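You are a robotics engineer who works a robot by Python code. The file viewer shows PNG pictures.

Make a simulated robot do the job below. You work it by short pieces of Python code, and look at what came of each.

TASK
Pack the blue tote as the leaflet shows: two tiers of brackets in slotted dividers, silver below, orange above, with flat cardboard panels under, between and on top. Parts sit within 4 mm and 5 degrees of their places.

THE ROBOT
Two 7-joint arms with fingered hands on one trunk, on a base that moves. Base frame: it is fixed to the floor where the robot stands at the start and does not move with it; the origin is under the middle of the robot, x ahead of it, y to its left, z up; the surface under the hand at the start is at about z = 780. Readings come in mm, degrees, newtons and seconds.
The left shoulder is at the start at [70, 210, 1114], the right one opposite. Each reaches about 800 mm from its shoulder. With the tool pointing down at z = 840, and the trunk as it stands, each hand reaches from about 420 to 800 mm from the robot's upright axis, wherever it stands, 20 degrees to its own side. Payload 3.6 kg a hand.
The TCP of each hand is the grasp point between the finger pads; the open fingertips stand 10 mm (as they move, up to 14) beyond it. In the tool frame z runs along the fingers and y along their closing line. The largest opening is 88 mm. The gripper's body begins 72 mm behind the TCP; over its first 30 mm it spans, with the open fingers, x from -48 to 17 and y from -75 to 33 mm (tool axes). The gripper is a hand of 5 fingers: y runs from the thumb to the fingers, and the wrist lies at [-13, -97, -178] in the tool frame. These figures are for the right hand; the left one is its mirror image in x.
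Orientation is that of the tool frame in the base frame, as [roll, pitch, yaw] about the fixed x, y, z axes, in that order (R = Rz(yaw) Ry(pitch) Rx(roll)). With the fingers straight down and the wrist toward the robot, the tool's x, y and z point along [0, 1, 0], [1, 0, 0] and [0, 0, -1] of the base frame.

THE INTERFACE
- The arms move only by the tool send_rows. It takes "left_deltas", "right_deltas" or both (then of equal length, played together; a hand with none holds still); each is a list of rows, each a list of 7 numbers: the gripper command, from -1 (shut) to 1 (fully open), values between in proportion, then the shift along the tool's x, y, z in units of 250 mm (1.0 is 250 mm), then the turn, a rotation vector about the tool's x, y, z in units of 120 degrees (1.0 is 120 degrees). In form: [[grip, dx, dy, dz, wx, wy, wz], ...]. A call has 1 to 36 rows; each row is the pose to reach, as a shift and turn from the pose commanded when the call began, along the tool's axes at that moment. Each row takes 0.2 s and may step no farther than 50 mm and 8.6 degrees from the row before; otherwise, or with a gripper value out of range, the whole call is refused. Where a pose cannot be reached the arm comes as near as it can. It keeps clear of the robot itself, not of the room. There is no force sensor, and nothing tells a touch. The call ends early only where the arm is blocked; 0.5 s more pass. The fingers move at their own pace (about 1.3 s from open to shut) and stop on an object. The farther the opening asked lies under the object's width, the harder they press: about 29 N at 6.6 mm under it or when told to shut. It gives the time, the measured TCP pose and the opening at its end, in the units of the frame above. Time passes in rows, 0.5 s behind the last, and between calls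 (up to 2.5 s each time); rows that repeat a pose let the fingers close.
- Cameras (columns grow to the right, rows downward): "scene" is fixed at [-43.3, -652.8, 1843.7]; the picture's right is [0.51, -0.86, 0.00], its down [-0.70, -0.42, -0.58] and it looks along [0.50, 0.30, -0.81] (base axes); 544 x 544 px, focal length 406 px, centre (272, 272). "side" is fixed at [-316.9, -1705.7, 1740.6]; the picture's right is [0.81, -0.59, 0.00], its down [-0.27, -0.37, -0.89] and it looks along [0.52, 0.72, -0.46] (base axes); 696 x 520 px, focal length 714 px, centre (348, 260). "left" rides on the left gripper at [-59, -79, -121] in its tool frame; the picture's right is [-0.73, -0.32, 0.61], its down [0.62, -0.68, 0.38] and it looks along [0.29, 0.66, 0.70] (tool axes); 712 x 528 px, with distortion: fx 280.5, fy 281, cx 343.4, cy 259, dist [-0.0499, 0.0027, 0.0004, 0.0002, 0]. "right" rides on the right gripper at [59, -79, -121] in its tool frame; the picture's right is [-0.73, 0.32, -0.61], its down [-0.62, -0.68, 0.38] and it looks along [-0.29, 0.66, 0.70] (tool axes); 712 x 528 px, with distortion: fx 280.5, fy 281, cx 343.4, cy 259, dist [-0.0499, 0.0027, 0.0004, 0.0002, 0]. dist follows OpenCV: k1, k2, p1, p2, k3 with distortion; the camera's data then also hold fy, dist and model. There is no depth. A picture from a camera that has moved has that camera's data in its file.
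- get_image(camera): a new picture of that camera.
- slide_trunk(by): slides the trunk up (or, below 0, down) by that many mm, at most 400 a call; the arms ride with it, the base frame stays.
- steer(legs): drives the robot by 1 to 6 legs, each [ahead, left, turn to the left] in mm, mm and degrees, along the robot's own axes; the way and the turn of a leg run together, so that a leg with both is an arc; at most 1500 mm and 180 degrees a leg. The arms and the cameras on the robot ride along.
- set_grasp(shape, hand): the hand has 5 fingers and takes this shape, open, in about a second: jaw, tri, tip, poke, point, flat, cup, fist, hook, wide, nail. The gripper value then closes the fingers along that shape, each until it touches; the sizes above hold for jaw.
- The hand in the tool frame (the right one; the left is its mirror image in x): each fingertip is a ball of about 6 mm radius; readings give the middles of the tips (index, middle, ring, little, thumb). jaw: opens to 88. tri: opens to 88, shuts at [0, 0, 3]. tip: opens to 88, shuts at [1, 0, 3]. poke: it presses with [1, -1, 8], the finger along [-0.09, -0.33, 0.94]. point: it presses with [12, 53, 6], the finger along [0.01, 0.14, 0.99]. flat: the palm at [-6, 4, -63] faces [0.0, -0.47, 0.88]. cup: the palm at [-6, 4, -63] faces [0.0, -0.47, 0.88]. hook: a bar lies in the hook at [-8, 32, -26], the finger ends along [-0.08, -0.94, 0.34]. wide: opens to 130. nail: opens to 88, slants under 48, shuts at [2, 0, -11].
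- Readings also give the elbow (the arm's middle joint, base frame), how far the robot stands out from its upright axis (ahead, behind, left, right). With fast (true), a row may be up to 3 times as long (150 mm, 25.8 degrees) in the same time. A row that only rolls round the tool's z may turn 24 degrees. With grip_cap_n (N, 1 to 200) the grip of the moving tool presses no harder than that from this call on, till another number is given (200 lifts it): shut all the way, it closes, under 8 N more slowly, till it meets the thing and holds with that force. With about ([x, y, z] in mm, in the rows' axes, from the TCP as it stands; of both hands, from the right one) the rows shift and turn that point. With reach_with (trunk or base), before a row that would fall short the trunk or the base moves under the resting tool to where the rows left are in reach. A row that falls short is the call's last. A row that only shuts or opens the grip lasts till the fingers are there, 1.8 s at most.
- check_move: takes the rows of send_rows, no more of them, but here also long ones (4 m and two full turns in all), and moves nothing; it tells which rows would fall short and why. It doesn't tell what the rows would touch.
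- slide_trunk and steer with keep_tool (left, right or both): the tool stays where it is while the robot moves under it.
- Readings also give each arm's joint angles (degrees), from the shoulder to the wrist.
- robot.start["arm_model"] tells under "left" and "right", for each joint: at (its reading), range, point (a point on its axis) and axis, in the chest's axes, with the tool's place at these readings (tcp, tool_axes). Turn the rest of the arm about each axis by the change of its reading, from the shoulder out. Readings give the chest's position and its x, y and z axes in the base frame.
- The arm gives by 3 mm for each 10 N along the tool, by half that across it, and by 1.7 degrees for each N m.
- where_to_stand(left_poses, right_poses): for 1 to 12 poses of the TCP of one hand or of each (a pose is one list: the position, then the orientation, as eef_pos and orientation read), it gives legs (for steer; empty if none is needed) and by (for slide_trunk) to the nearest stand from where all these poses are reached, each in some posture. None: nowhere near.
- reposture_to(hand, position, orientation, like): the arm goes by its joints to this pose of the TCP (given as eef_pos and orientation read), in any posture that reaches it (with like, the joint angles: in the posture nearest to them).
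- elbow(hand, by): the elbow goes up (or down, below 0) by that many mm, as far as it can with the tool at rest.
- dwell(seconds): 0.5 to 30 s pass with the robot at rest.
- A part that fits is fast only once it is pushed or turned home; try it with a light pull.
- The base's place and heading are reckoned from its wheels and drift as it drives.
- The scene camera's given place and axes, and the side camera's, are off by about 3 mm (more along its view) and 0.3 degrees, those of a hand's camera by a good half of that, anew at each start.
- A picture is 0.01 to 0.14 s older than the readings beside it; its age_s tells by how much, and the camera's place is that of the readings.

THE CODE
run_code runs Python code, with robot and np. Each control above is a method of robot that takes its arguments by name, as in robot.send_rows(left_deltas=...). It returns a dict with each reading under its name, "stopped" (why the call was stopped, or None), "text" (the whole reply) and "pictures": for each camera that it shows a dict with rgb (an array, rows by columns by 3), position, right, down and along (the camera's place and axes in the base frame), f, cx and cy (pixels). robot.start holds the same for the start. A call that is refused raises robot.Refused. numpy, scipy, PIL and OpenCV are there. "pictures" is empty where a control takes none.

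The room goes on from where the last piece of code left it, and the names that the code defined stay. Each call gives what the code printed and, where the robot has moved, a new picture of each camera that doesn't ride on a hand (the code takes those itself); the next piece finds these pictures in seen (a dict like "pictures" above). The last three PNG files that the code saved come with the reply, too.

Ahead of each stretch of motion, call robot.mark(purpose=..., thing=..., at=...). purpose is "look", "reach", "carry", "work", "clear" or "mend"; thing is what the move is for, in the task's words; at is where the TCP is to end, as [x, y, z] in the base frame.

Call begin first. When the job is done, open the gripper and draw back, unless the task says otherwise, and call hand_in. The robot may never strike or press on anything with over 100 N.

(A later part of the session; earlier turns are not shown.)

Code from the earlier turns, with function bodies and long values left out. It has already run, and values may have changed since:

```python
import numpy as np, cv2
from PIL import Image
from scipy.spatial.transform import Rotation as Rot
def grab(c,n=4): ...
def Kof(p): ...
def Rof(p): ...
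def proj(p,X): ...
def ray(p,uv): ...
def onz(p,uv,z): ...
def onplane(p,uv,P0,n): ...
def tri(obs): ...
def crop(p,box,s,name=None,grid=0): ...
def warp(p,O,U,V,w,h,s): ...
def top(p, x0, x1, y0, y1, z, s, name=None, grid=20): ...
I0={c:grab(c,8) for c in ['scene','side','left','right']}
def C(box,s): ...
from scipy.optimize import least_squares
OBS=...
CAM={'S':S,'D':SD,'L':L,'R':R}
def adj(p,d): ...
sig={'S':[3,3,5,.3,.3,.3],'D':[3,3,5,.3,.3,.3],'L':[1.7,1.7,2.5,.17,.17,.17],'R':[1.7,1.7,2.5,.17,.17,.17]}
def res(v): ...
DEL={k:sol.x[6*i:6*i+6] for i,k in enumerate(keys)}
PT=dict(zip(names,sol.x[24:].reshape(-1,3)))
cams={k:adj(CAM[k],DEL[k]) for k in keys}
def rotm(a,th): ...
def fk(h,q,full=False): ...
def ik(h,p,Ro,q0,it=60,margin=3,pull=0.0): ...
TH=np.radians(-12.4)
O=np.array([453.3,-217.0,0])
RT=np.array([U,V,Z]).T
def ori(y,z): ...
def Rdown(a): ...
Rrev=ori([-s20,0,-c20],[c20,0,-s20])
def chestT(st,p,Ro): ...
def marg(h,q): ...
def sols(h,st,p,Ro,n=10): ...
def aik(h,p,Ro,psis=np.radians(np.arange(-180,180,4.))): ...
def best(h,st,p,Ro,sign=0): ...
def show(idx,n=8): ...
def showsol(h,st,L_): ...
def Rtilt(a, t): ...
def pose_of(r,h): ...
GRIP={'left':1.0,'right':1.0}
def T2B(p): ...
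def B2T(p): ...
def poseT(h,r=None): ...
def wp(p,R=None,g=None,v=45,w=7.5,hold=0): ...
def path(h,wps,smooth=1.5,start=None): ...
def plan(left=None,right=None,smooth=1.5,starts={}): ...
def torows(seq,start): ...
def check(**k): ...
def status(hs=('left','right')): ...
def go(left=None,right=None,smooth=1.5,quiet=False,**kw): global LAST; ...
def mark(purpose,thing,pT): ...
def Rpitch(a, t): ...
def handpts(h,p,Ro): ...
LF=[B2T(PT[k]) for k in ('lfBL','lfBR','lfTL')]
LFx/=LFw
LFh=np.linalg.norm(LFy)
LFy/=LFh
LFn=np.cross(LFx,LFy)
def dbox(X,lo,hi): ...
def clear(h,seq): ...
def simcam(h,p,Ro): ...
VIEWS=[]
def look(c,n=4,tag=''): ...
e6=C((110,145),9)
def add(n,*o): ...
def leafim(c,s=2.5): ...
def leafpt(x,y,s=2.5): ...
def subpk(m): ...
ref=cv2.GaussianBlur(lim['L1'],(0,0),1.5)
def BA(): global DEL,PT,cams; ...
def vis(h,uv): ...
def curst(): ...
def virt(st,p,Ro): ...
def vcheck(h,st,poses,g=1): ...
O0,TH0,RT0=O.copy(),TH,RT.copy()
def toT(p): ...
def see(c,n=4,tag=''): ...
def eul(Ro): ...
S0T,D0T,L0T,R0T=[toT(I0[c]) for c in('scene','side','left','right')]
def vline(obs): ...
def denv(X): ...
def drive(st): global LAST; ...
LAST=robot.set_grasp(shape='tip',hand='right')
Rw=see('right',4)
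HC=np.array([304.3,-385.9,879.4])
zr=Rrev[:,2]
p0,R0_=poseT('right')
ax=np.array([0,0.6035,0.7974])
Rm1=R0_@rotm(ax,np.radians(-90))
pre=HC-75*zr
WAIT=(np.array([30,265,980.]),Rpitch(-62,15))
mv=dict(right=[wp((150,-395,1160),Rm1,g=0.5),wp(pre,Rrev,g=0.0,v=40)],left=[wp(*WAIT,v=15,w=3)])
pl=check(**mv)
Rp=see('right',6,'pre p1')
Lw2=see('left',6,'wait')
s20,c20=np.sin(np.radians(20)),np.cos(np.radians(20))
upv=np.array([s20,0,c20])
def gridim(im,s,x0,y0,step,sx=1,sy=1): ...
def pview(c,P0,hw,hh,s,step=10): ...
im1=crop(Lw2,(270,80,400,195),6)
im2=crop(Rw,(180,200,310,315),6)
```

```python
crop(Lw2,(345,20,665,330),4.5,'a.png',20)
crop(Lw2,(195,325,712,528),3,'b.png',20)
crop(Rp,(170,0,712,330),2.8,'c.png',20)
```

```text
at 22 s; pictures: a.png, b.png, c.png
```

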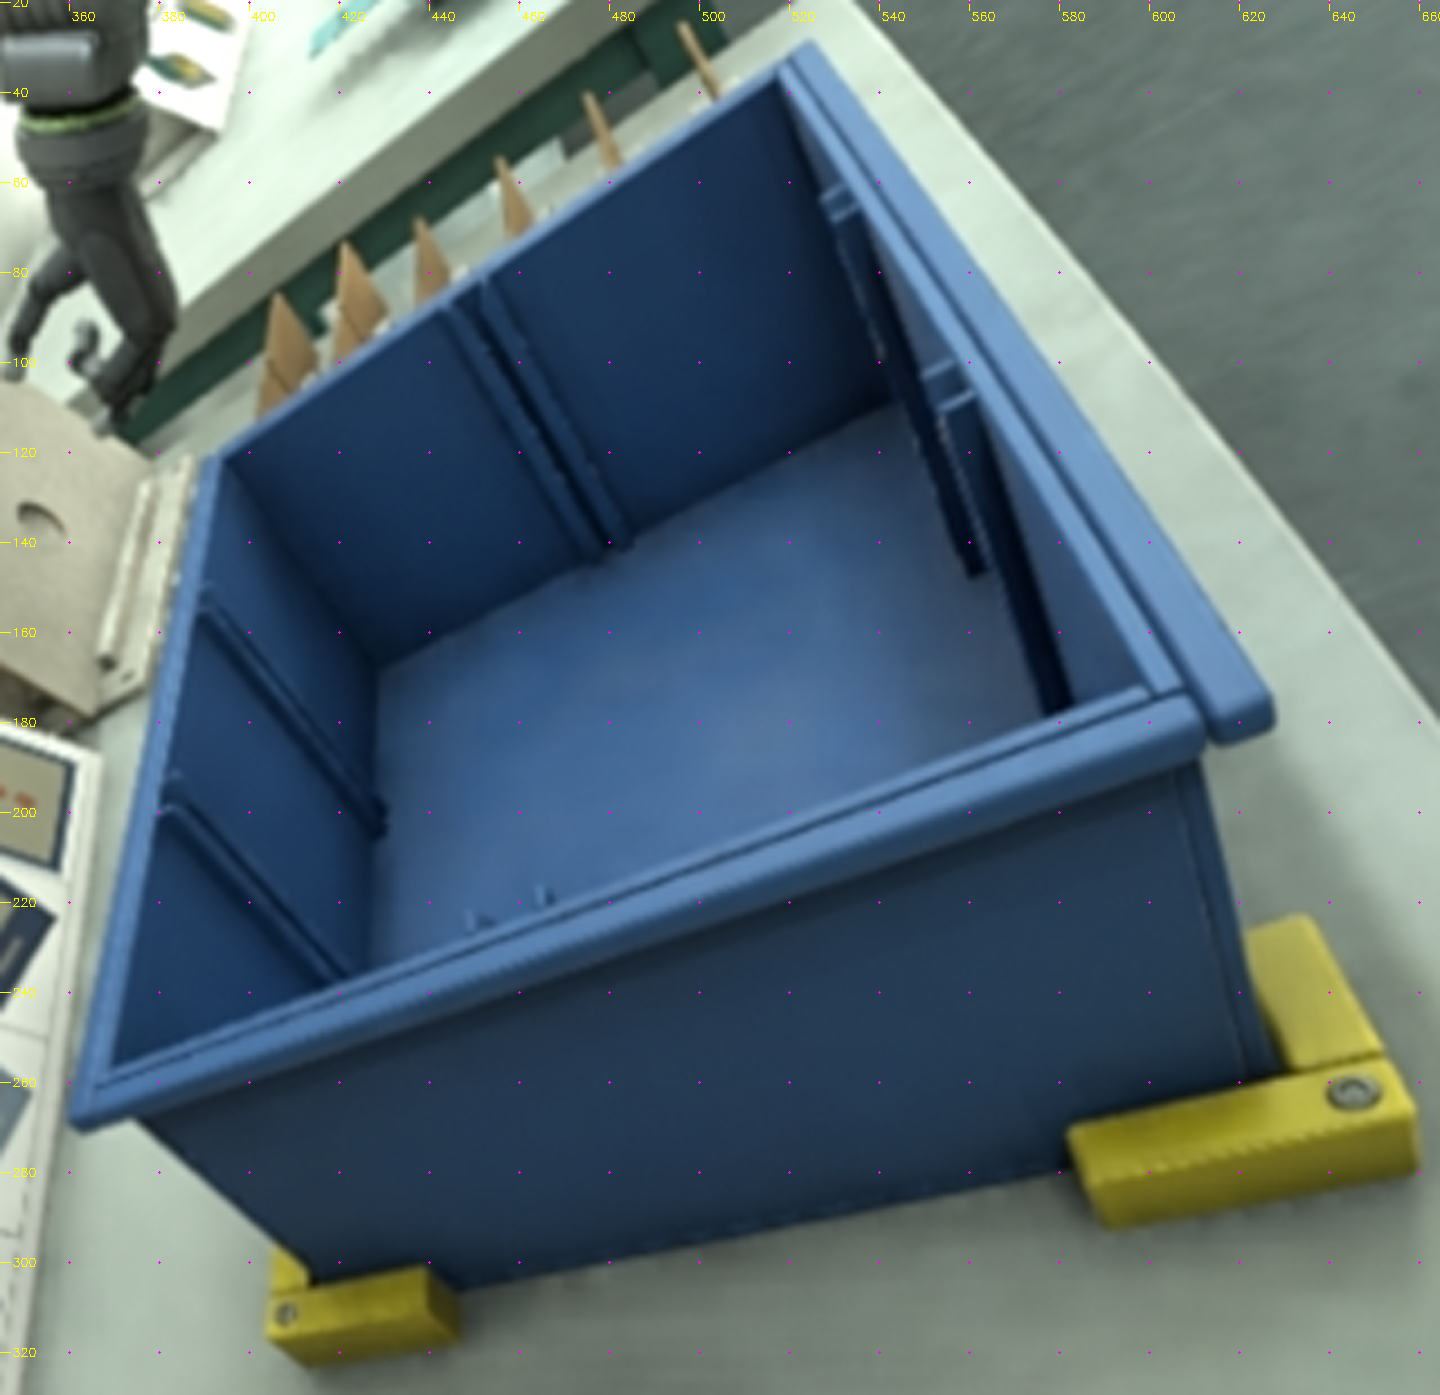

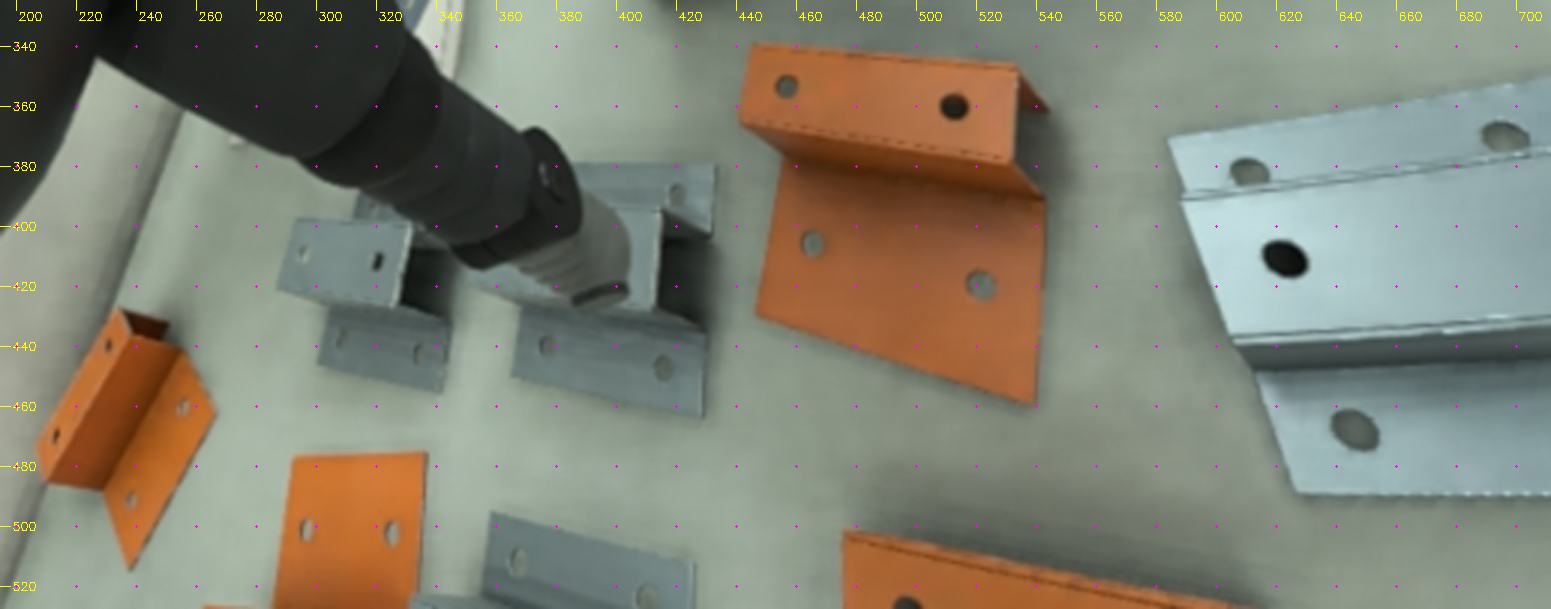

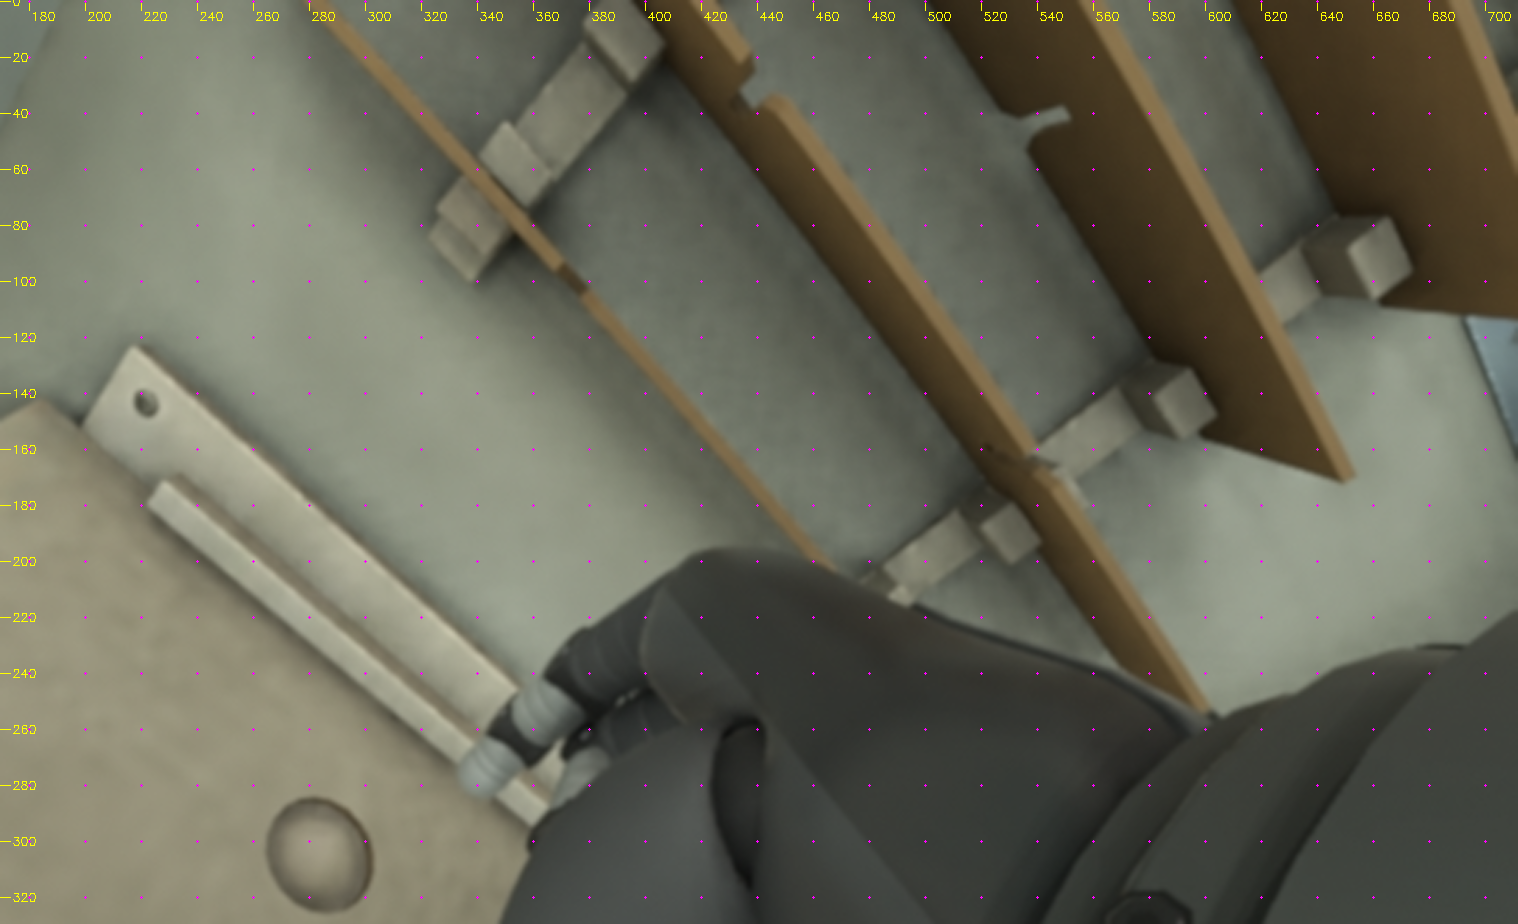

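```python
f1=C((345,20),4.5);f2=C((195,325),3);f3=C((270,80),6);f4=C((170,0),2.8);f5=C((180-130,200),6);h2=C((0,0),2)
for n,xy in dict(FLi=(110,1070),NLi=(1147,688),NRi=(779,73),FRi=(224,461),yNL=(1353,1092),s1R=(681,22),s2R=(587,92),s3R=(498,156),s4R=(418,217),l1R=(345,241),l2R=(277,292),prL=(127,680)).items(): add(n,('L4',f1(*xy)))
for n,xy in dict(O1f=(787,86),O1n=(955,106),O1hf=(813,243),O1hn=(981,285),O1bNL=(1034,406),SCn=(378,261),SCf=(303,253),O6r=(108,345),O6l=(56,437),O3hf=(306,529),O3hn=(392,533),SDh2=(518,562),SDh1=(647,597),O3c2=(293,457),O3c1=(427,452),SCbNL=(443,393),SBhn=(676,196),O1tFR=(752,43),O1tNR=(1018,65)).items(): add(n,('L4',f2(*xy)))
add('SAf',('L4',f2(1285,258)),('S',e6(386,1025)))
for n,xy in dict(hU=(398,269),p1TR=(350,62),p1TL=(180,370),p2TL=(108,432)).items(): add(n,('L4',f3(*xy)))
for n,xy in dict(prR=(146,403),s4L=(1350,477),hL=(320,855)).items(): add(n,('R2',f4(*xy)))
for n,xy in dict(hU=(492,743),dot1=(928,823),dot2=(933,794)).items(): add(n,('R2',h2(*xy)))
for n,xy in dict(hU=(1249,521),hL=(1167,588),prL=(855,482),p1TL=(1087,150),p2TL=(1186,99),p3TL=(1270,48)).items(): add(n,('R1',f5(*xy)))
print([(i,v['cam'],v['tag']) for i,v in enumerate(VIEWS)])
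La=[v for v in VIEWS if v['cam']=='left'][2]
CAM.update(L3=La,L4=Lw2['raw'],R1=Rw['raw'],R2=Rp['raw']); STN={'L4':1,'R1':1,'R2':1}; STC={1:np.array([114.2,-156.8,0])}; SDEL={1:np.zeros(3)}
def findhole(c,X,r=3.8,srch=7,s=5):
    hw=srch+r+3; im=warp(c,X+[hw,hw,0],[0,-1,0],[-1,0,0],2*hw,2*hw,s).astype(np.float32)
    im=cv2.GaussianBlur(im,(0,0),2); n=int((r+2)*s); yy,xx=np.mgrid[-n:n+1,-n:n+1]; rr=np.hypot(xx,yy)/s
    k=np.where(rr<r-.3,1.,0); k/=k.sum(); k2=((rr>r+.3)&(rr<r+2)).astype(float); k=(k-k2/k2.sum()).astype(np.float32)
    m=np.sqrt(sum(cv2.matchTemplate(np.ascontiguousarray(im[...,i]),k,cv2.TM_CCORR)**2 for i in range(3))); q=subpk(m)
    if q is None: return None,0
    return X+[hw-(q[0]+n)/s,hw-(q[1]+n)/s,0],q[2]
c3=adj(La,DEL['L'])
for n in ['O1f','O1n','O1hf','O1hn','SAn','SAf','O2f','O5r','O5hr','SBn']:
    X=PT[n] if n in PT else T2B((-69,270,817)); Y,sc=findhole(c3,X,srch=5)
    if Y is not None and sc>15 and vis('left',proj(c3,Y)): add(n,('L3',proj(c3,Y))); print(n,Y-X,round(sc))
def stapply(q,st,d):
    Rz=rotm([0,0,1],np.radians(d[2])); q=dict(q); q['position']=Rz@(q['position']-STC[st])+STC[st]+[d[0],d[1],0]
    for k in('right','down','along'): q[k]=Rz@q[k]
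    return q
def BA():
    global DEL,PT,cams,SDEL
    names=list(OBS); vk=[k for k in CAM if k[0] in 'LR']; ns=len(STC); n0=24+3*ns; nc=n0+6*len(vk)
    def mk(v):
        cs={}
        for k in CAM:
            i='SDLR'.index(k[0]); d=v[6*i:6*i+6].copy()
            if k in vk: j=n0+6*vk.index(k); d+=v[j:j+6]
            cs[k]=adj(CAM[k],d)
            if k in STN: j=24+3*(STN[k]-1); cs[k]=stapply(cs[k],STN[k],v[j:j+3])
        return cs
    v0=np.r_[np.concatenate([DEL[k] for k in 'SDLR']+[SDEL[s] for s in sorted(STC)]),np.zeros(nc-n0)]; cs=mk(v0)
    X0=np.array([tri([(cs[c],uv) for c,uv in OBS[n]])[0] for n in names])
    idx={k:[(i,uv) for i,n in enumerate(names) for c,uv in OBS[n] if c==k] for k in CAM}
    wt={k:np.array([.25 if names[i][2:].isdigit() and names[i][:2]=='lf' else .4 for i,_ in v]) for k,v in idx.items()}
    def res(v):
        cs=mk(v); X=v[nc:].reshape(-1,3); r=[v[6*i:6*i+6]/sig[k] for i,k in enumerate('SDLR')]+[v[24:n0]/np.tile([10,10,1],ns),v[n0:nc]/np.tile([.5,.5,.5,.08,.08,.08],len(vk))]
        for k,o in idx.items(): r.append(((proj(cs[k],X[[i for i,_ in o]])-np.array([uv for _,uv in o]))/wt[k][:,None]).ravel())
        return np.concatenate(r)
    s=least_squares(res,np.r_[v0,X0.ravel()],loss='soft_l1',max_nfev=30)
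    DEL={k:s.x[6*i:6*i+6] for i,k in enumerate('SDLR')}; PT=dict(zip(names,s.x[nc:].reshape(-1,3))); cams=mk(s.x); SDEL={k:s.x[24+3*(k-1):27+3*(k-1)] for k in STC}
    sd=np.sqrt(np.diag(np.linalg.inv(s.jac.T@s.jac)))
    for i,k in enumerate('SDLR'): print(k,np.round(DEL[k],2).tolist(),np.round(sd[6*i:6*i+6],2).tolist())
    print({k:np.round(v,2).tolist() for k,v in SDEL.items()})
    for j,k in enumerate(vk): print(k,np.round(s.x[n0+6*j:n0+6+6*j],2).tolist())
BA()
for k in ['L3','L4','R1','R2']:
    li=leafim(cams[k]); m=0
    for n in [n for n in OBS if n[:2]=='lf' and n[2:].isdigit()]:
        uv=[u for c,u in OBS[n] if c=='L1'][0]; P=B2T(onplane(adj(CAM['L1'],np.array([-0.44,1.04,2.21,0.34,0.11,0.32])),uv,T2B(LF[0]),RT@LFn))-LF[0]-LFh*LFy
        x,y=int(round(P@LFx*2.5)),int(round(-P@LFy*2.5))
        if not all(vis('left' if k[0]=='L' else 'right',proj(cams[k],leafpt(x+a,y+b))) for a in(-35,35) for b in(-35,35)): continue
        r=subpk(cv2.matchTemplate(li[y-50:y+51,x-50:x+51],ref[y-30:y+31,x-30:x+31],cv2.TM_CCOEFF_NORMED))
        if r and r[2]>.85: OBS[n].append((k,proj(cams[k],leafpt(x+r[0]-20,y+r[1]-20)))); m+=1
    print(k,m)
BA()
for n in PT:
    if not n[2:].isdigit(): print(n,B2T(PT[n]),max(round(np.linalg.norm(proj(cams[c],PT[n])-uv),1) for c,uv in OBS[n]),end=' | ')
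```

```text
[(0, 'left', 'ribs'), (1, 'left', 'leaf'), (2, 'scene', ''), (3, 'side', ''), (4, 'side', ''), (5, 'scene', ''), (6, 'left', ''), (7, 'left', ''), (8, 'right', ''), (9, 'right', 'pre p1'), (10, 'left', 'wait')]
O1f [-4.1  3.7  0. ] 47
O1n [-1.8  3.2  0. ] 100
O1hf [0.2 2.5 0. ] 42
O1hn [0.1 2.4 0. ] 45
SAn [0.7 3.  0. ] 228
SAf [3.4 4.3 0. ] 166
O2f [0.4 1.9 0. ] 66
O5r [1.6 1.8 0. ] 125
O5hr [2. 2. 0.] 68
SBn [-3.4  3.5  0. ] 81
S [0.77, -1.47, 2.17, -0.01, -0.6, -0.18] [1.8, 2.0, 1.71, 0.09, 0.09, 0.08]
D [-0.79, 0.25, 4.56, -0.16, -0.14, -0.17] [2.21, 2.16, 2.78, 0.07, 0.07, 0.11]
L [0.79, 0.53, 2.5, 0.2, 0.1, 0.18] [0.92, 0.85, 1.05, 0.07, 0.08, 0.09]
R [2.26, 2.29, 0.03, 0.09, -0.16, -0.15] [0.96, 0.81, 1.16, 0.09, 0.11, 0.09]
{1: [-2.45, 2.78, 0.13]}
L [-0.01, 0.18, -0.42, -0.02, -0.0, 0.05]
R [-0.09, 0.03, -0.18, 0.0, 0.05, -0.01]
L1 [0.11, -0.07, 0.72, 0.02, 0.01, -0.06]
L2 [-0.11, -0.03, -0.04, 0.03, -0.01, -0.02]
L3 [-0.14, -0.06, 0.19, 0.01, 0.17, 0.16]
L4 [0.23, 0.04, -0.16, -0.0, -0.06, -0.02]
R1 [0.23, 0.01, 0.07, -0.0, -0.18, -0.0]
R2 [0.0, 0.08, 0.1, 0.02, 0.0, -0.02]
L3 5
L4 4
R1 38
R2 4
S [0.16, -1.85, 2.48, 0.01, -0.62, -0.1] [1.73, 2.03, 1.74, 0.09, 0.08, 0.08]
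D [-0.26, -0.87, 4.52, -0.12, -0.12, -0.11] [2.11, 2.16, 2.8, 0.07, 0.06, 0.1]
L [0.55, 1.09, 2.83, 0.2, -0.01, 0.22] [0.88, 0.77, 1.03, 0.07, 0.07, 0.08]
R [2.11, 2.34, 0.2, 0.05, -0.16, -0.11] [0.89, 0.75, 1.14, 0.08, 0.1, 0.08]
{1: [-2.65, 2.67, 0.2]}
L [-0.04, 0.17, -0.5, -0.01, 0.04, 0.08]
R [-0.37, -0.09, -0.18, 0.01, 0.02, 0.03]
L1 [0.12, -0.06, 0.72, 0.03, 0.04, -0.02]
L2 [-0.11, 0.01, -0.19, 0.06, 0.01, 0.01]
L3 [-0.18, -0.17, 1.32, -0.01, -0.09, -0.01]
L4 [0.27, 0.14, -0.32, -0.02, -0.02, -0.01]
R1 [0.91, 0.09, -0.08, -0.01, -0.13, -0.02]
R2 [-0.02, 0.12, 0.3, 0.01, 0.02, -0.03]
p1TL [ 336.7 -242.2  964. ] 0.6 | p1TR [ 337.  -527.9  964. ] 0.3 | p2TL [ 384.8 -243.3  964.5] 0.7 | p2TR [ 384.4 -527.8  965.7] 0.1 | p3TL [ 436.9 -244.7  964.6] 0.5 | p3TR [ 439.4 -527.5  963.1] 0.1 | hU [ 314.9 -386.3  905.3] 0.3 | hL [ 296.3 -386.1  852.3] 0.4 | prL [ 257.1 -267.2  788.8] 0.4 | prR [ 256.5 -504.1  788.3] 0.1 | l2L [ 149.8 -238.2  832.5] 0.4 | l2R [ 150.1 -535.4  832.5] 0.2 | l1L [ 102.3 -237.9  833.2] 0.3 | l1R [ 102.4 -534.5  833. ] 0.5 | s4L [  54.1 -287.1  832. ] 0.3 | s4R [  54.3 -484.9  832.4] 0.2 | s3L [   6.3 -288.3  832.4] 0.3 | s3R [   6.8 -484.4  833. ] 0.4 | s2L [ -41.6 -287.3  831.3] 0.3 | s2R [ -41.1 -484.8  833.1] 0.2 | s1L [ -89.8 -287.4  831.9] 0.4 | s1R [ -89.2 -485.4  832.7] 0.9 | drL [ -65.9 -307.9  785.1] 0.5 | drR [ -65.6 -464.3  784.2] 0.5 | SFr [ -50.2 -253.1  818.1] 0.1 | SFl [ -49.9 -203.2  816.3] 0.1 | lfBR [ 268.  -210.1  785.1] 0.8 | lfBL [230.9 209.9 783.1] 0.6 | lfTR [ 417.7 -195.5 1044.5] 0.3 | lfTL [ 377.2  221.4 1046.2] 0.0 | dot1 [ 287.5 -148.4  831.2] 0.2 | dot2 [ 279.6 -149.1  817.2] 0.4 | SAn [-118.4  270.7  816.7] 0.2 | O1n [ -5.8 237.3 815.7] 1.9 | O1f [ 43.3 227.4 816.1] 3.1 | SBn [103.3 280.4 815. ] 2.1 | SBf [153.3 279.  815.7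] 0.4 | SCn [219.8 289.2 815.9] 0.4 | SCf [269.7 289.  816.6] 0.5 | SEn [329.2 505.1 815.1] 0.2 | SEf [378.4 505.1 815.7] 0.1 | O3f [256.5 426.  816.5] 0.2 | O6r [416.6 344.6 816.8] 0.3 | O6l [440.  391.1 815. ] 0.2 | O3c1 [206.7 349.6 780.2] 0.5 | O3c2 [285.4 365.8 780.5] 0.5 | SDh1 [103.8 369.6 782.8] 0.7 | SDh2 [154.1 372.3 782.3] 0.6 | FLo [110.4 160.3 902.4] 1.2 | FLi [ 99.3 148.4 901.9] 0.7 | NLi [-100.   149.2  901.8] 0.4 | FRo [ 110.8 -162.3  902.3] 0.4 | FRi [  99.5 -151.2  902.9] 1.0 | NRi [ -99.7 -152.2  903.2] 0.6 | FLf [ 99.7 148.  787.7] 1.2 | tabNL [-160.   571.7  780.4] 0.5 | yNL [-113.2  161.5  801.6] 0.9 | yNR [-113.  -164.7  803.5] 0.0 | yFR [ 111.3 -164.1  804.4] 0.5 | SDf [152.  399.7 817. ] 0.1 | O2f [ 15.9 353.4 816.5] 0.3 | O1hf [ 51.3 266.7 781.4] 0.2 | O1hn [  2.3 276.8 781.6] 0.4 | O1tFL [ 61.  238.2 814.2] 0.1 | O1tFR [ 55.4 210.8 814.9] 0.6 | O1tNL [-17.3 253.8 815.5] 0.1 | O1tNR [-23.2 227.4 816.1] 0.3 | O1bNR [-22.7 226.7 781.5] 0.1 | O1bNL [ -7.1 305.3 781.5] 0.4 | r1t [ 93.8  56.  904. ] 0.3 | r2t [ 94.3  41.5 902.7] 0.3 | r1a [ 93.1  57.2 788.2] 0.0 | r2b [ 94.1  41.2 786. ] 0.1 | SDn [101.4 393.6 820.4] 0.1 | O5r [ 57.9 477.4 818.6] 0.3 | O5hr [ 18.2 475.9 784.8] 0.8 | O5hl [ 15.7 525.1 784.6] 0.5 | SChn [221.  262.2 779.7] 0.5 | SChf [270.9 261.1 780.7] 0.8 | SBhf [155.  251.4 779.1] 0.0 | SBhn [102.1 252.2 782.4] 0.5 | SCbNR [207.7 251.6 775.5] 0.1 | SCbFR [284.6 248.8 782. ] 0.2 | SCbNL [204.7 329.2 781.1] 1.0 | SCtNL [206.7 306.3 813.9] 0.5 | SCtNR [208.8 278.2 809.2] 0.4 | O3n [207.8 416.6 816.1] 0.1 | O4f [255.1 475.5 817.2] 0.1 | O3hf [265.2 387.5 782. ] 0.5 | O3hn [215.9 377.7 781.9] 0.5 | SAf [-68.5 276.4 818.7] 0.6 |
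at 22 s; pictures: none, as the robot has not moved
```

```python
for n in ['O1n','O1f','SBn']: OBS[n]=[o for o in OBS[n] if o[0]!='L3']
O0=O0+RT0@np.array([-0.2,-1.45,0]); PTT={n:RT0.T@(x-O0) for n,x in PT.items()}
def setframe(Onew,THnew):
    global O,TH,RT
    O=np.array(Onew,float); TH=THnew; RT=rotm([0,0,1],TH)
d=SDEL[1]; setframe(rotm([0,0,1],-np.radians(d[2]))@(O0-STC[1]-[d[0],d[1],0])+STC[1],TH0-np.radians(d[2]))
def retag(c): c['raw']['O']=O.copy(); c['raw']['TH']=TH; return toT(c['raw'])
Rp=retag(Rp); Lw2=retag(Lw2); Rw=retag(Rw)
LF=[PTT[k] for k in ('lfBL','lfBR','lfTL')]
HC=(PTT['hU']+PTT['hL'])/2; print(HC)
def tipsT(h):
    p,Ro=poseT(h); return p+np.array(LAST[h+'_fingertips'])@Ro.T
print(proj(Rp,tipsT('right')[[0,4]]))
mark('reach','first cardboard panel',HC-4*zr)
go(right=[wp(HC-20*zr,Rrev,g=-0.15,v=22)])
Rq=see('right',6,'close p1'); print(LAST['right_fingertips'],proj(Rq,tipsT('right')[[0,4]]))
Image.fromarray(pview(Rq,HC,160,120,4.5,20)).save('a.png')
crop(Rq,(230,230,400,410),6,'b.png',10)
```

```text
[ 305.8 -384.8  878.8]
[[342.8 275.8]
 [305.1 359.8]]
right T [ 283.9 -384.9  889.3] y [-0.34, -0.001, -0.94] z [0.94, 0.003, -0.34] w 37.7 q [47.4, 58.3, -94.6, 63.7, 44.1, -16.0, -121.6] elb [ -50. -414. 1254.]
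t 23.4 chest [-345.  -13. 1380.] stopped None
[[-0.6, 24.2, 2.8], [-6.5, -3.3, -40.6], [-21.2, -6.1, -46.5], [-30.6, -7.2, -52.1], [-0.1, -24.7, 2.0]] [[340.  278.6]
 [307.  351.1]]
at 23 s; pictures: scene, side, a.png, b.png
```

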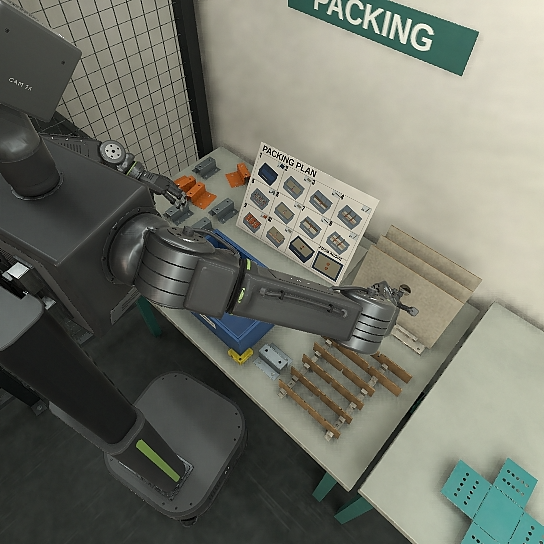

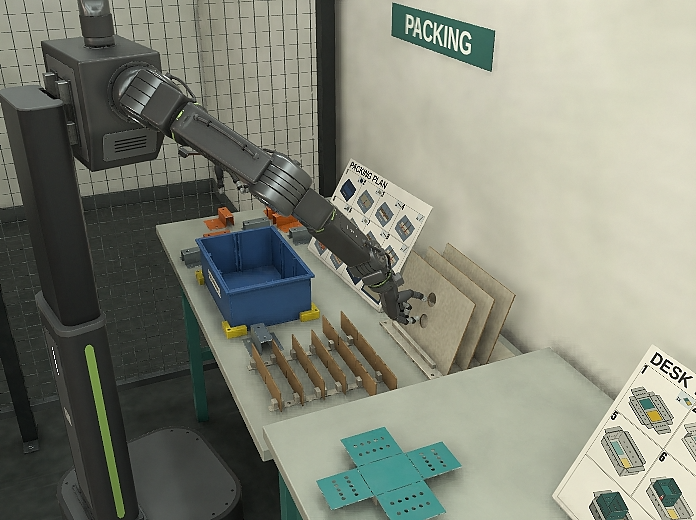

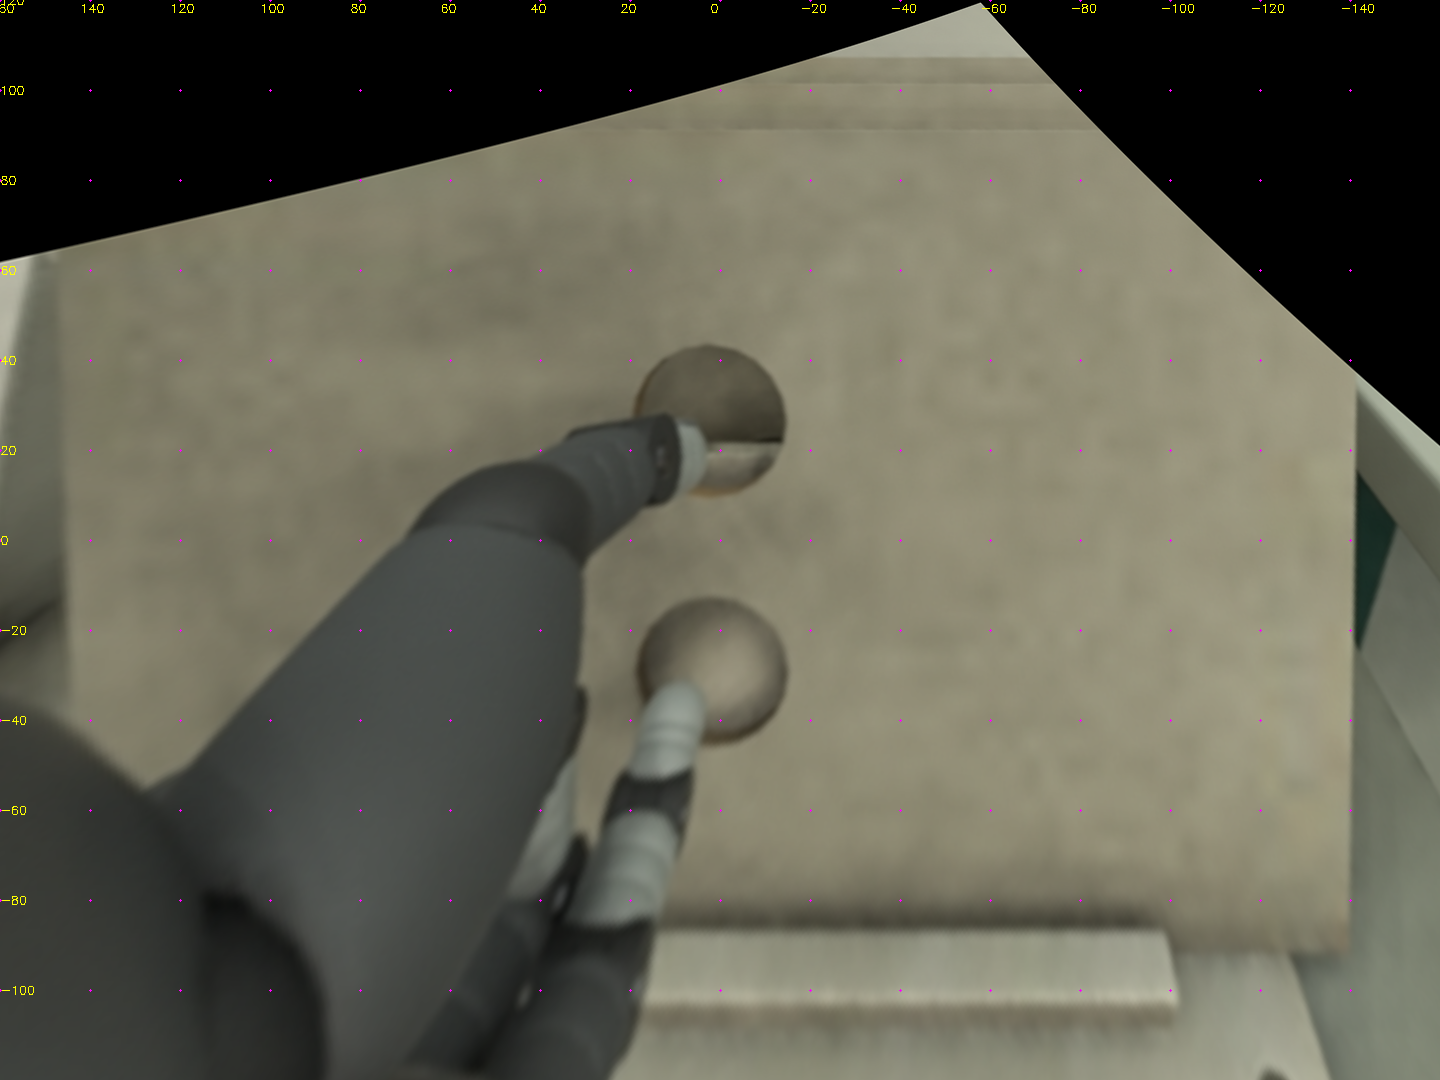

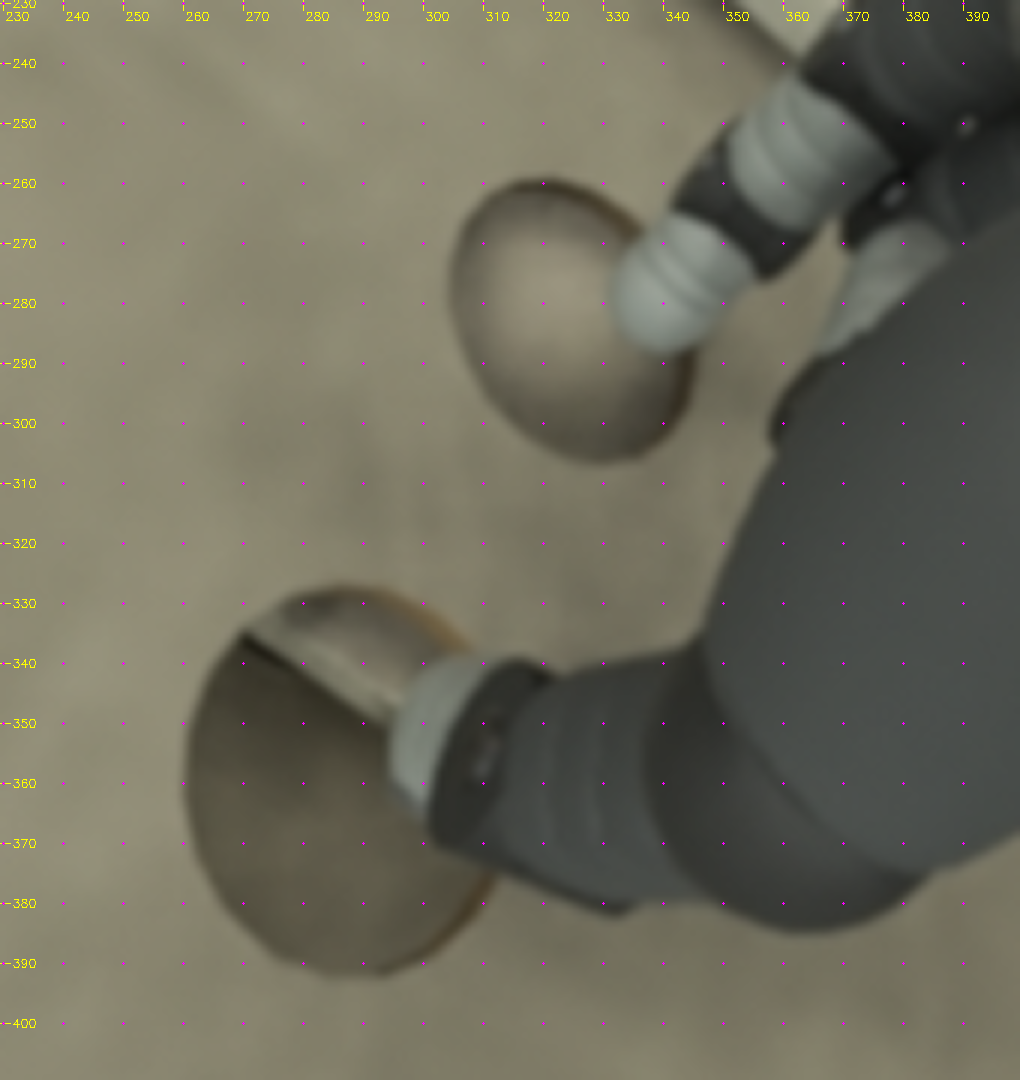

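```python
r=robot.get_image(camera='right'); print(r.keys(), r['text'])
def mount(v,h):
    p,Ro=v['pose'][h]; return Ro.T@(v['position']-p),Ro.T@Rof(v).T
for v in [I0['right'],I0['left']]+VIEWS:
    if v['cam'] in('left','right'):
        t,M=mount(v,v['cam']); print(v['cam'],v['tag'],t,np.round(M.T.ravel(),3).tolist())
v=dict(r['pictures']['right']); v['pose']=Rq['raw']['pose']; print(mount(v,'right'))
print(LAST['text'])
```

```text
dict_keys(['stopped', 'text', 'taken', 'pictures']) taken
right start [  59.1  -78.9 -119.6] [-0.726, 0.323, -0.608, -0.624, -0.681, 0.383, -0.291, 0.657, 0.696]
left start [ -58.5  -78.4 -120.2] [-0.725, -0.324, 0.608, 0.625, -0.681, 0.382, 0.291, 0.657, 0.696]
left ribs [ -59.9  -79.  -120.7] [-0.726, -0.323, 0.607, 0.623, -0.682, 0.383, 0.29, 0.657, 0.696]
left leaf [ -59.6  -78.2 -120.9] [-0.727, -0.322, 0.607, 0.623, -0.682, 0.384, 0.29, 0.657, 0.696]
left  [ -57.1  -79.  -120.8] [-0.727, -0.321, 0.607, 0.622, -0.682, 0.384, 0.291, 0.657, 0.696]
left  [ -60.   -78.2 -121.2] [-0.725, -0.324, 0.607, 0.625, -0.68, 0.383, 0.289, 0.657, 0.696]
right  [  57.1  -78.6 -118.9] [-0.726, 0.323, -0.607, -0.624, -0.681, 0.383, -0.289, 0.657, 0.696]
right pre p1 [  59.5  -77.3 -120.2] [-0.724, 0.325, -0.609, -0.626, -0.68, 0.381, -0.291, 0.657, 0.696]
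left wait [ -57.9  -79.1 -120. ] [-0.726, -0.321, 0.608, 0.622, -0.683, 0.382, 0.293, 0.656, 0.696]
right close p1 [  57.4  -76.5 -119.3] [-0.725, 0.324, -0.608, -0.624, -0.682, 0.382, -0.291, 0.656, 0.697]
(array([  57.4,  -76.5, -119.3]), array([[-0.7, -0.6, -0.3],
       [ 0.3, -0.7,  0.7],
       [-0.6,  0.4,  0.7]]))
t: 23.4
left_eef_pos: [538.7, 34.1, 980.7]
left_orientation: [165.3, 0.0, 15.1]
left_width: 87.6
left_shape: jaw
left_fingertips: [[-4.4, 49.1, 2.7], [8.5, 49.6, 3.0], [23.0, 50.2, 0.5], [36.0, 48.2, -16.2], [-0.1, -50.2, 0.9]]
left_joint angles: [34.0, 63.1, -66.0, 99.8, 115.8, -35.6, -74.3]
left_elbow: [285.8, 313.3, 1253.1]
right_eef_pos: [648.3, -659.8, 889.3]
right_orientation: [-109.9, 0.0, -102.4]
right_width: 37.7
right_shape: tip
right_fingertips: [[-0.6, 24.2, 2.8], [-6.5, -3.3, -40.6], [-21.2, -6.1, -46.5], [-30.6, -7.2, -52.1], [-0.1, -24.7, 2.0]]
right_joint angles: [47.4, 58.3, -94.6, 63.7, 44.1, -16.0, -121.6]
right_elbow: [316.6, -615.1, 1253.9]
right joints allow a turn about the tool's z of: [0.0, -120.0]
trunk travel left (down, up): [-914.0, 26.0]
robot x, y, heading: [114.1, -156.8, -0.1]
stands out: [558.0, 267.0, 543.0, 556.0]
chest position: [116.0, -159.4, 1380.1]
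chest axes: [[1.0, -0.004, -0.0024], [0.004, 1.0, 0.0003], [0.0024, -0.0003, 1.0]]
at 23 s; pictures: none, as the robot has not moved
```

```python
from scipy.ndimage import map_coordinates, gaussian_filter1d
MNT={}
for h,sg in(('left',-1),('right',1)):
    Ms=[mount(v,h)[1] for v in [I0[h]]+VIEWS if v['cam']==h]; M=Rot.from_matrix(np.array(Ms)).mean().as_matrix()
    q=adj(dict(position=np.array([58.6*sg,-78.6,-120.6]),right=M[:,0],down=M[:,1],along=M[:,2]),DEL[h[0].upper()])
    MNT[h]=(q['position'],Rof(q).T,np.array([58.6*sg,-78.6,-120.6]),M); print(h,q['position'])
def camat(c,p,Ro):
    h=c['cam']; q=dict(c); q['position']=p+Ro@MNT[h][0]; q['right'],q['down'],q['along']=(Ro@MNT[h][1]).T; return q
def toolof(c):
    h=c['cam']; Ro=Rot.from_matrix(Rof(c).T@MNT[h][1].T).as_matrix(); return c['position']-Ro@MNT[h][0],Ro
EST={'right':(np.array([284.6,-384.1,887.3]),poseT('right')[1]),'left':((toolof(Lw2)[0]+poseT('left')[0])/2,poseT('left')[1])}
def blend(a,b,k):
    return a[0]+k*(b[0]-a[0]),Rot.from_rotvec(k*Rot.from_matrix(b[1]@a[1].T).as_rotvec()).as_matrix()@a[1]
def see(c,n=4,tag='',k=0.25):
    q=toT(look(c,n,tag))
    if c in EST:
        q['rep']=toolof(q); EST[c]=blend(EST[c],q['rep'],k); q=camat(q,*EST[c])
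    return q
def path(h,wps,smooth=1.5,start=None,_p=path): return _p(h,wps,smooth,start or EST[h])
def check(**k):
    pl=plan(**k); a={}
    for h,s in pl.items():
        st=max(1,int(np.ceil(len(s)/36))); a[h+'_deltas']=torows(s[::-1][::st][::-1],EST[h])
    r=robot.check_move(**a); print(len(s),'rows:',' | '.join(l for l in r['text'].split('\n') if 'fingertips' not in l),{h:{k:v[0] for k,v in clear(h,s).items() if v[0]<60} for h,s in pl.items()}); return pl
def status(hs=('left','right')):
    for h in hs:
        p,Ro=poseT(h); print(h,'est',np.round(EST[h][0],1),'read-est',np.round(p-EST[h][0],1),np.round(np.degrees(Rot.from_matrix(Ro@EST[h][1].T).as_rotvec()),2).tolist(),'w',LAST[h+'_width'],'q',np.round(LAST[h+'_joint angles']).astype(int).tolist(),'elb',np.round(B2T(LAST[h+'_elbow'])))
    print('t',LAST['t'],'chest',np.round(B2T(LAST['chest position'])),'stopped',LAST['stopped'])
def go(left=None,right=None,smooth=1.5,quiet=False,k=0.25,tol=8,**kw):
    global LAST
    pl=plan(left,right,smooth); n=len(next(iter(pl.values()))); nch=int(np.ceil(n/36)); cut=np.linspace(0,n,nch+1).round().astype(int)
    for a,b in zip(cut[:-1],cut[1:]):
        LAST=robot.send_rows(**{h+'_deltas':torows(s[a:b],EST[h]) for h,s in pl.items()},**kw)
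        for h,s in pl.items(): GRIP[h]=s[b-1][2]; EST[h]=s[b-1][:2]
        err={h:np.linalg.norm(poseT(h)[0]-EST[h][0]) for h in pl}
        if LAST['stopped'] or max(err.values())>tol:
            print('!!!',LAST['text']); status(pl.keys()); raise RuntimeError('stopped or short %s'%err)
    if not quiet: status(pl.keys())
    for h in pl: EST[h]=blend(EST[h],poseT(h),k)
def grip(h,g,n=1,**kw):
    global LAST
    LAST=robot.send_rows(**{h+'_deltas':[[g,0,0,0,0,0,0]]*n},**kw); GRIP[h]=g; status([h]); print(LAST[h+'_fingertips'])
def gw(w): return 2*w/88-1
# ---- edge fitting
def emeas(c,X,Tn,srch=5,pol=0,ch=None,thr=2.0,mask=True):
    """X: model points, Tn: 3D offsets toward the outside of the edge's face, tangents come from neighbours"""
    im=c['f32'] if ch is None else (c['f32']@np.array(ch,np.float32))[...,None]
    out=[]; ss=np.arange(-srch-2,srch+2.01,.25)
    for i,(x,tg,ow) in enumerate(zip(X,Tn[0],Tn[1])):
        uv,u2,u3=proj(c,np.array([x,x+tg*.5,x+ow*.5])); t=u2-uv; t/=np.linalg.norm(t)+1e-9; n=np.array([-t[1],t[0]]); n*=np.sign(n@(u3-uv)) or 1
        if not(6<uv[0]<im.shape[1]-6 and 6<uv[1]<im.shape[0]-6): continue
        if mask and c['cam'] in EST and not vis(c['cam'],uv): continue
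        P=uv+ss[:,None,None]*n+np.array([-1.5,0,1.5])[None,:,None]*t
        pr=np.stack([map_coordinates(im[...,k],[P[...,1],P[...,0]],order=1,mode='nearest').mean(1) for k in range(im.shape[2])],1)
        g=gaussian_filter1d(pr,2.5,axis=0,order=1)*4; g=np.linalg.norm(g,axis=1) if pol==0 else g.mean(1)*pol
        gg=g[8:-8]; j=gg.argmax()
        if j in(0,len(gg)-1) or gg[j]<thr: continue
        d=.5*(gg[j-1]-gg[j+1])/(gg[j-1]-2*gg[j]+gg[j+1]); out.append((i,uv+(ss[8+j]+d*.25)*n,n,gg[j]))
    return out
def seg(A,B,ow,n,**o):
    A,B=np.array(A,float),np.array(B,float); t=np.linspace(0,1,n)[:,None]; tg=(B-A)/np.linalg.norm(B-A)
    return dict(X=A+t*(B-A),tg=np.tile(tg,(n,1)),ow=np.tile(np.array(ow,float),(n,1)),o=o)
def arc(Cc,r,a0,a1,n,**o):
    a=np.radians(np.linspace(a0,a1,n)); d=np.stack([np.cos(a),np.sin(a),0*a],1)
    return dict(X=np.array(Cc)+r*d,tg=np.stack([-d[:,1],d[:,0],0*a],1),ow=-d,o=o)
def xf(es,p,Ro): return [dict(X=p+e['X']@Ro.T,tg=e['tg']@Ro.T,ow=e['ow']@Ro.T,o=e['o']) for e in es]
def efit(model,v0,sg,srchs=(6,3,2),name=None,scale=2,box=None):
    """model(v) -> list of (camera, edges)"""
    v=np.array(v0,float); sg=np.array(sg,float)
    for sr in srchs:
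        M=[[emeas(c,e['X'],(e['tg'],e['ow']),**{**dict(srch=sr),**{k:x for k,x in e['o'].items() if k!='w'}}) for e in es] for c,es in model(v)]
        def res(v):
            r=[(v-v0)/sg]
            for (c,es),ms in zip(model(v),M):
                for e,m in zip(es,ms):
                    if m: r.append(((proj(c,e['X'][[a[0] for a in m]])-np.array([a[1] for a in m]))*np.array([a[2] for a in m])).sum(1)/0.35*e['o'].get('w',1))
            return np.concatenate(r)
        s=least_squares(res,v,loss='cauchy' if sr<5 else 'soft_l1',x_scale=np.minimum(sg,1)); v=s.x
    r=s.fun[len(v):]*.35; sd=np.sqrt(np.diag(np.linalg.inv(s.jac.T@s.jac)))
    print('fit',np.round(v,2).tolist(),'sd',np.round(sd,2).tolist(),'n',len(r),'med',round(float(np.median(np.abs(r))),2))
    if name:
        ims=[]
        for ci,((c,es),ms) in enumerate(zip(model(v),M)):
            allp=np.concatenate([proj(c,e['X']) for e in es]); H,W=c['rgb'].shape[:2]; allp=allp[(allp>0).all(1)&(allp<[W,H]).all(1)]
            b=box or (max(0,int(allp[:,0].min())-20),max(0,int(allp[:,1].min())-20),min(W,int(allp[:,0].max())+20),min(H,int(allp[:,1].max())+20))
            sc=min(1400/(b[2]-b[0]),(1100 if len(M)==1 else 800)/(b[3]-b[1]),6); im=crop(c,b,sc); f=lambda uv:tuple(np.round(((uv-b[:2])+.5)*sc*8-4).astype(int).tolist())
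            for e,m in zip(es,ms):
                for uv in proj(c,e['X']):
                    if np.abs(uv).max()<2000: cv2.circle(im,f(uv),12,(255,0,0),-1,cv2.LINE_AA,3)
                for a in m: cv2.circle(im,f(a[1]),8,(0,255,0),-1,cv2.LINE_AA,3)
            ims.append(im)
        W=max(i.shape[1] for i in ims); Image.fromarray(np.vstack([np.pad(i,((0,0),(0,W-i.shape[1]),(0,0))) for i in ims])).save(name)
    return v
def pert(p,Ro,v): return p+np.array(v[:3]),Rot.from_rotvec(np.radians(v[3:6])).as_matrix()@Ro
# panel in its own frame: x long, y short, z into the panel (as the tool)
def panelE(a=142.3,b=92,hs=28,r=16.5,holes=True):
    E=[seg((a,-b+5,0),(a,b-5,0),(1,0,0),30),seg((-a,-b+5,0),(-a,b-5,0),(-1,0,0),30),seg((-a+5,b,0),(a-5,b,0),(0,1,0),40),seg((-a+5,-b,0),(a-5,-b,0),(0,-1,0),40)]
    if holes: E+=[arc((0,hs,0),r,-150,30,14),arc((0,-hs,0),r,-150,30,14)]
    return E
def mod(v):
    out=[]
    for c,dv in((Rq2,np.zeros(6)),(Rp,v[10:16])):
        E=panelE(*v[6:10]); E[2]=seg((128,v[7],0),(139,v[7],0),(0,1,0),6); E[3]['o']['thr']=1.0; E[3]['o']['srch']=2.5
        E[4]=arc((0,v[8],0),v[9],-150,40,20); E[5]=arc((0,-v[8],0),v[9],-140,60,20)
        for e in E: e['o']['mask']=False
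        out.append((adj(c,dv),xf(E,*pert(HC,Rrev,v))))
    return out
Rq2=camat(Rq,*EST['right'])
vp=efit(mod,[0]*6+[142.3,92,28,16.5]+[0]*6,[3,3,3,1,1,1,.3,2,1,1,1,1,1,.15,.15,.15],name='a.png',srchs=(4,3,2))
```

```text
left [ -57.5  -77.7 -117.9]
right [  55.5  -79.4 -120.9]
fit [-1.05, 1.49, -0.39, -0.03, -1.33, 0.04, 142.28, 92.16, 28.07, 16.84, 0.74, 0.36, -0.35, 0.01, -0.09, -0.01] sd [0.23, 0.13, 0.27, 0.04, 0.08, 0.04, 0.3, 0.2, 0.07, 0.06, 0.36, 0.33, 0.18, 0.08, 0.09, 0.05] n 209 med 0.11
at 23 s; pictures: a.png
```

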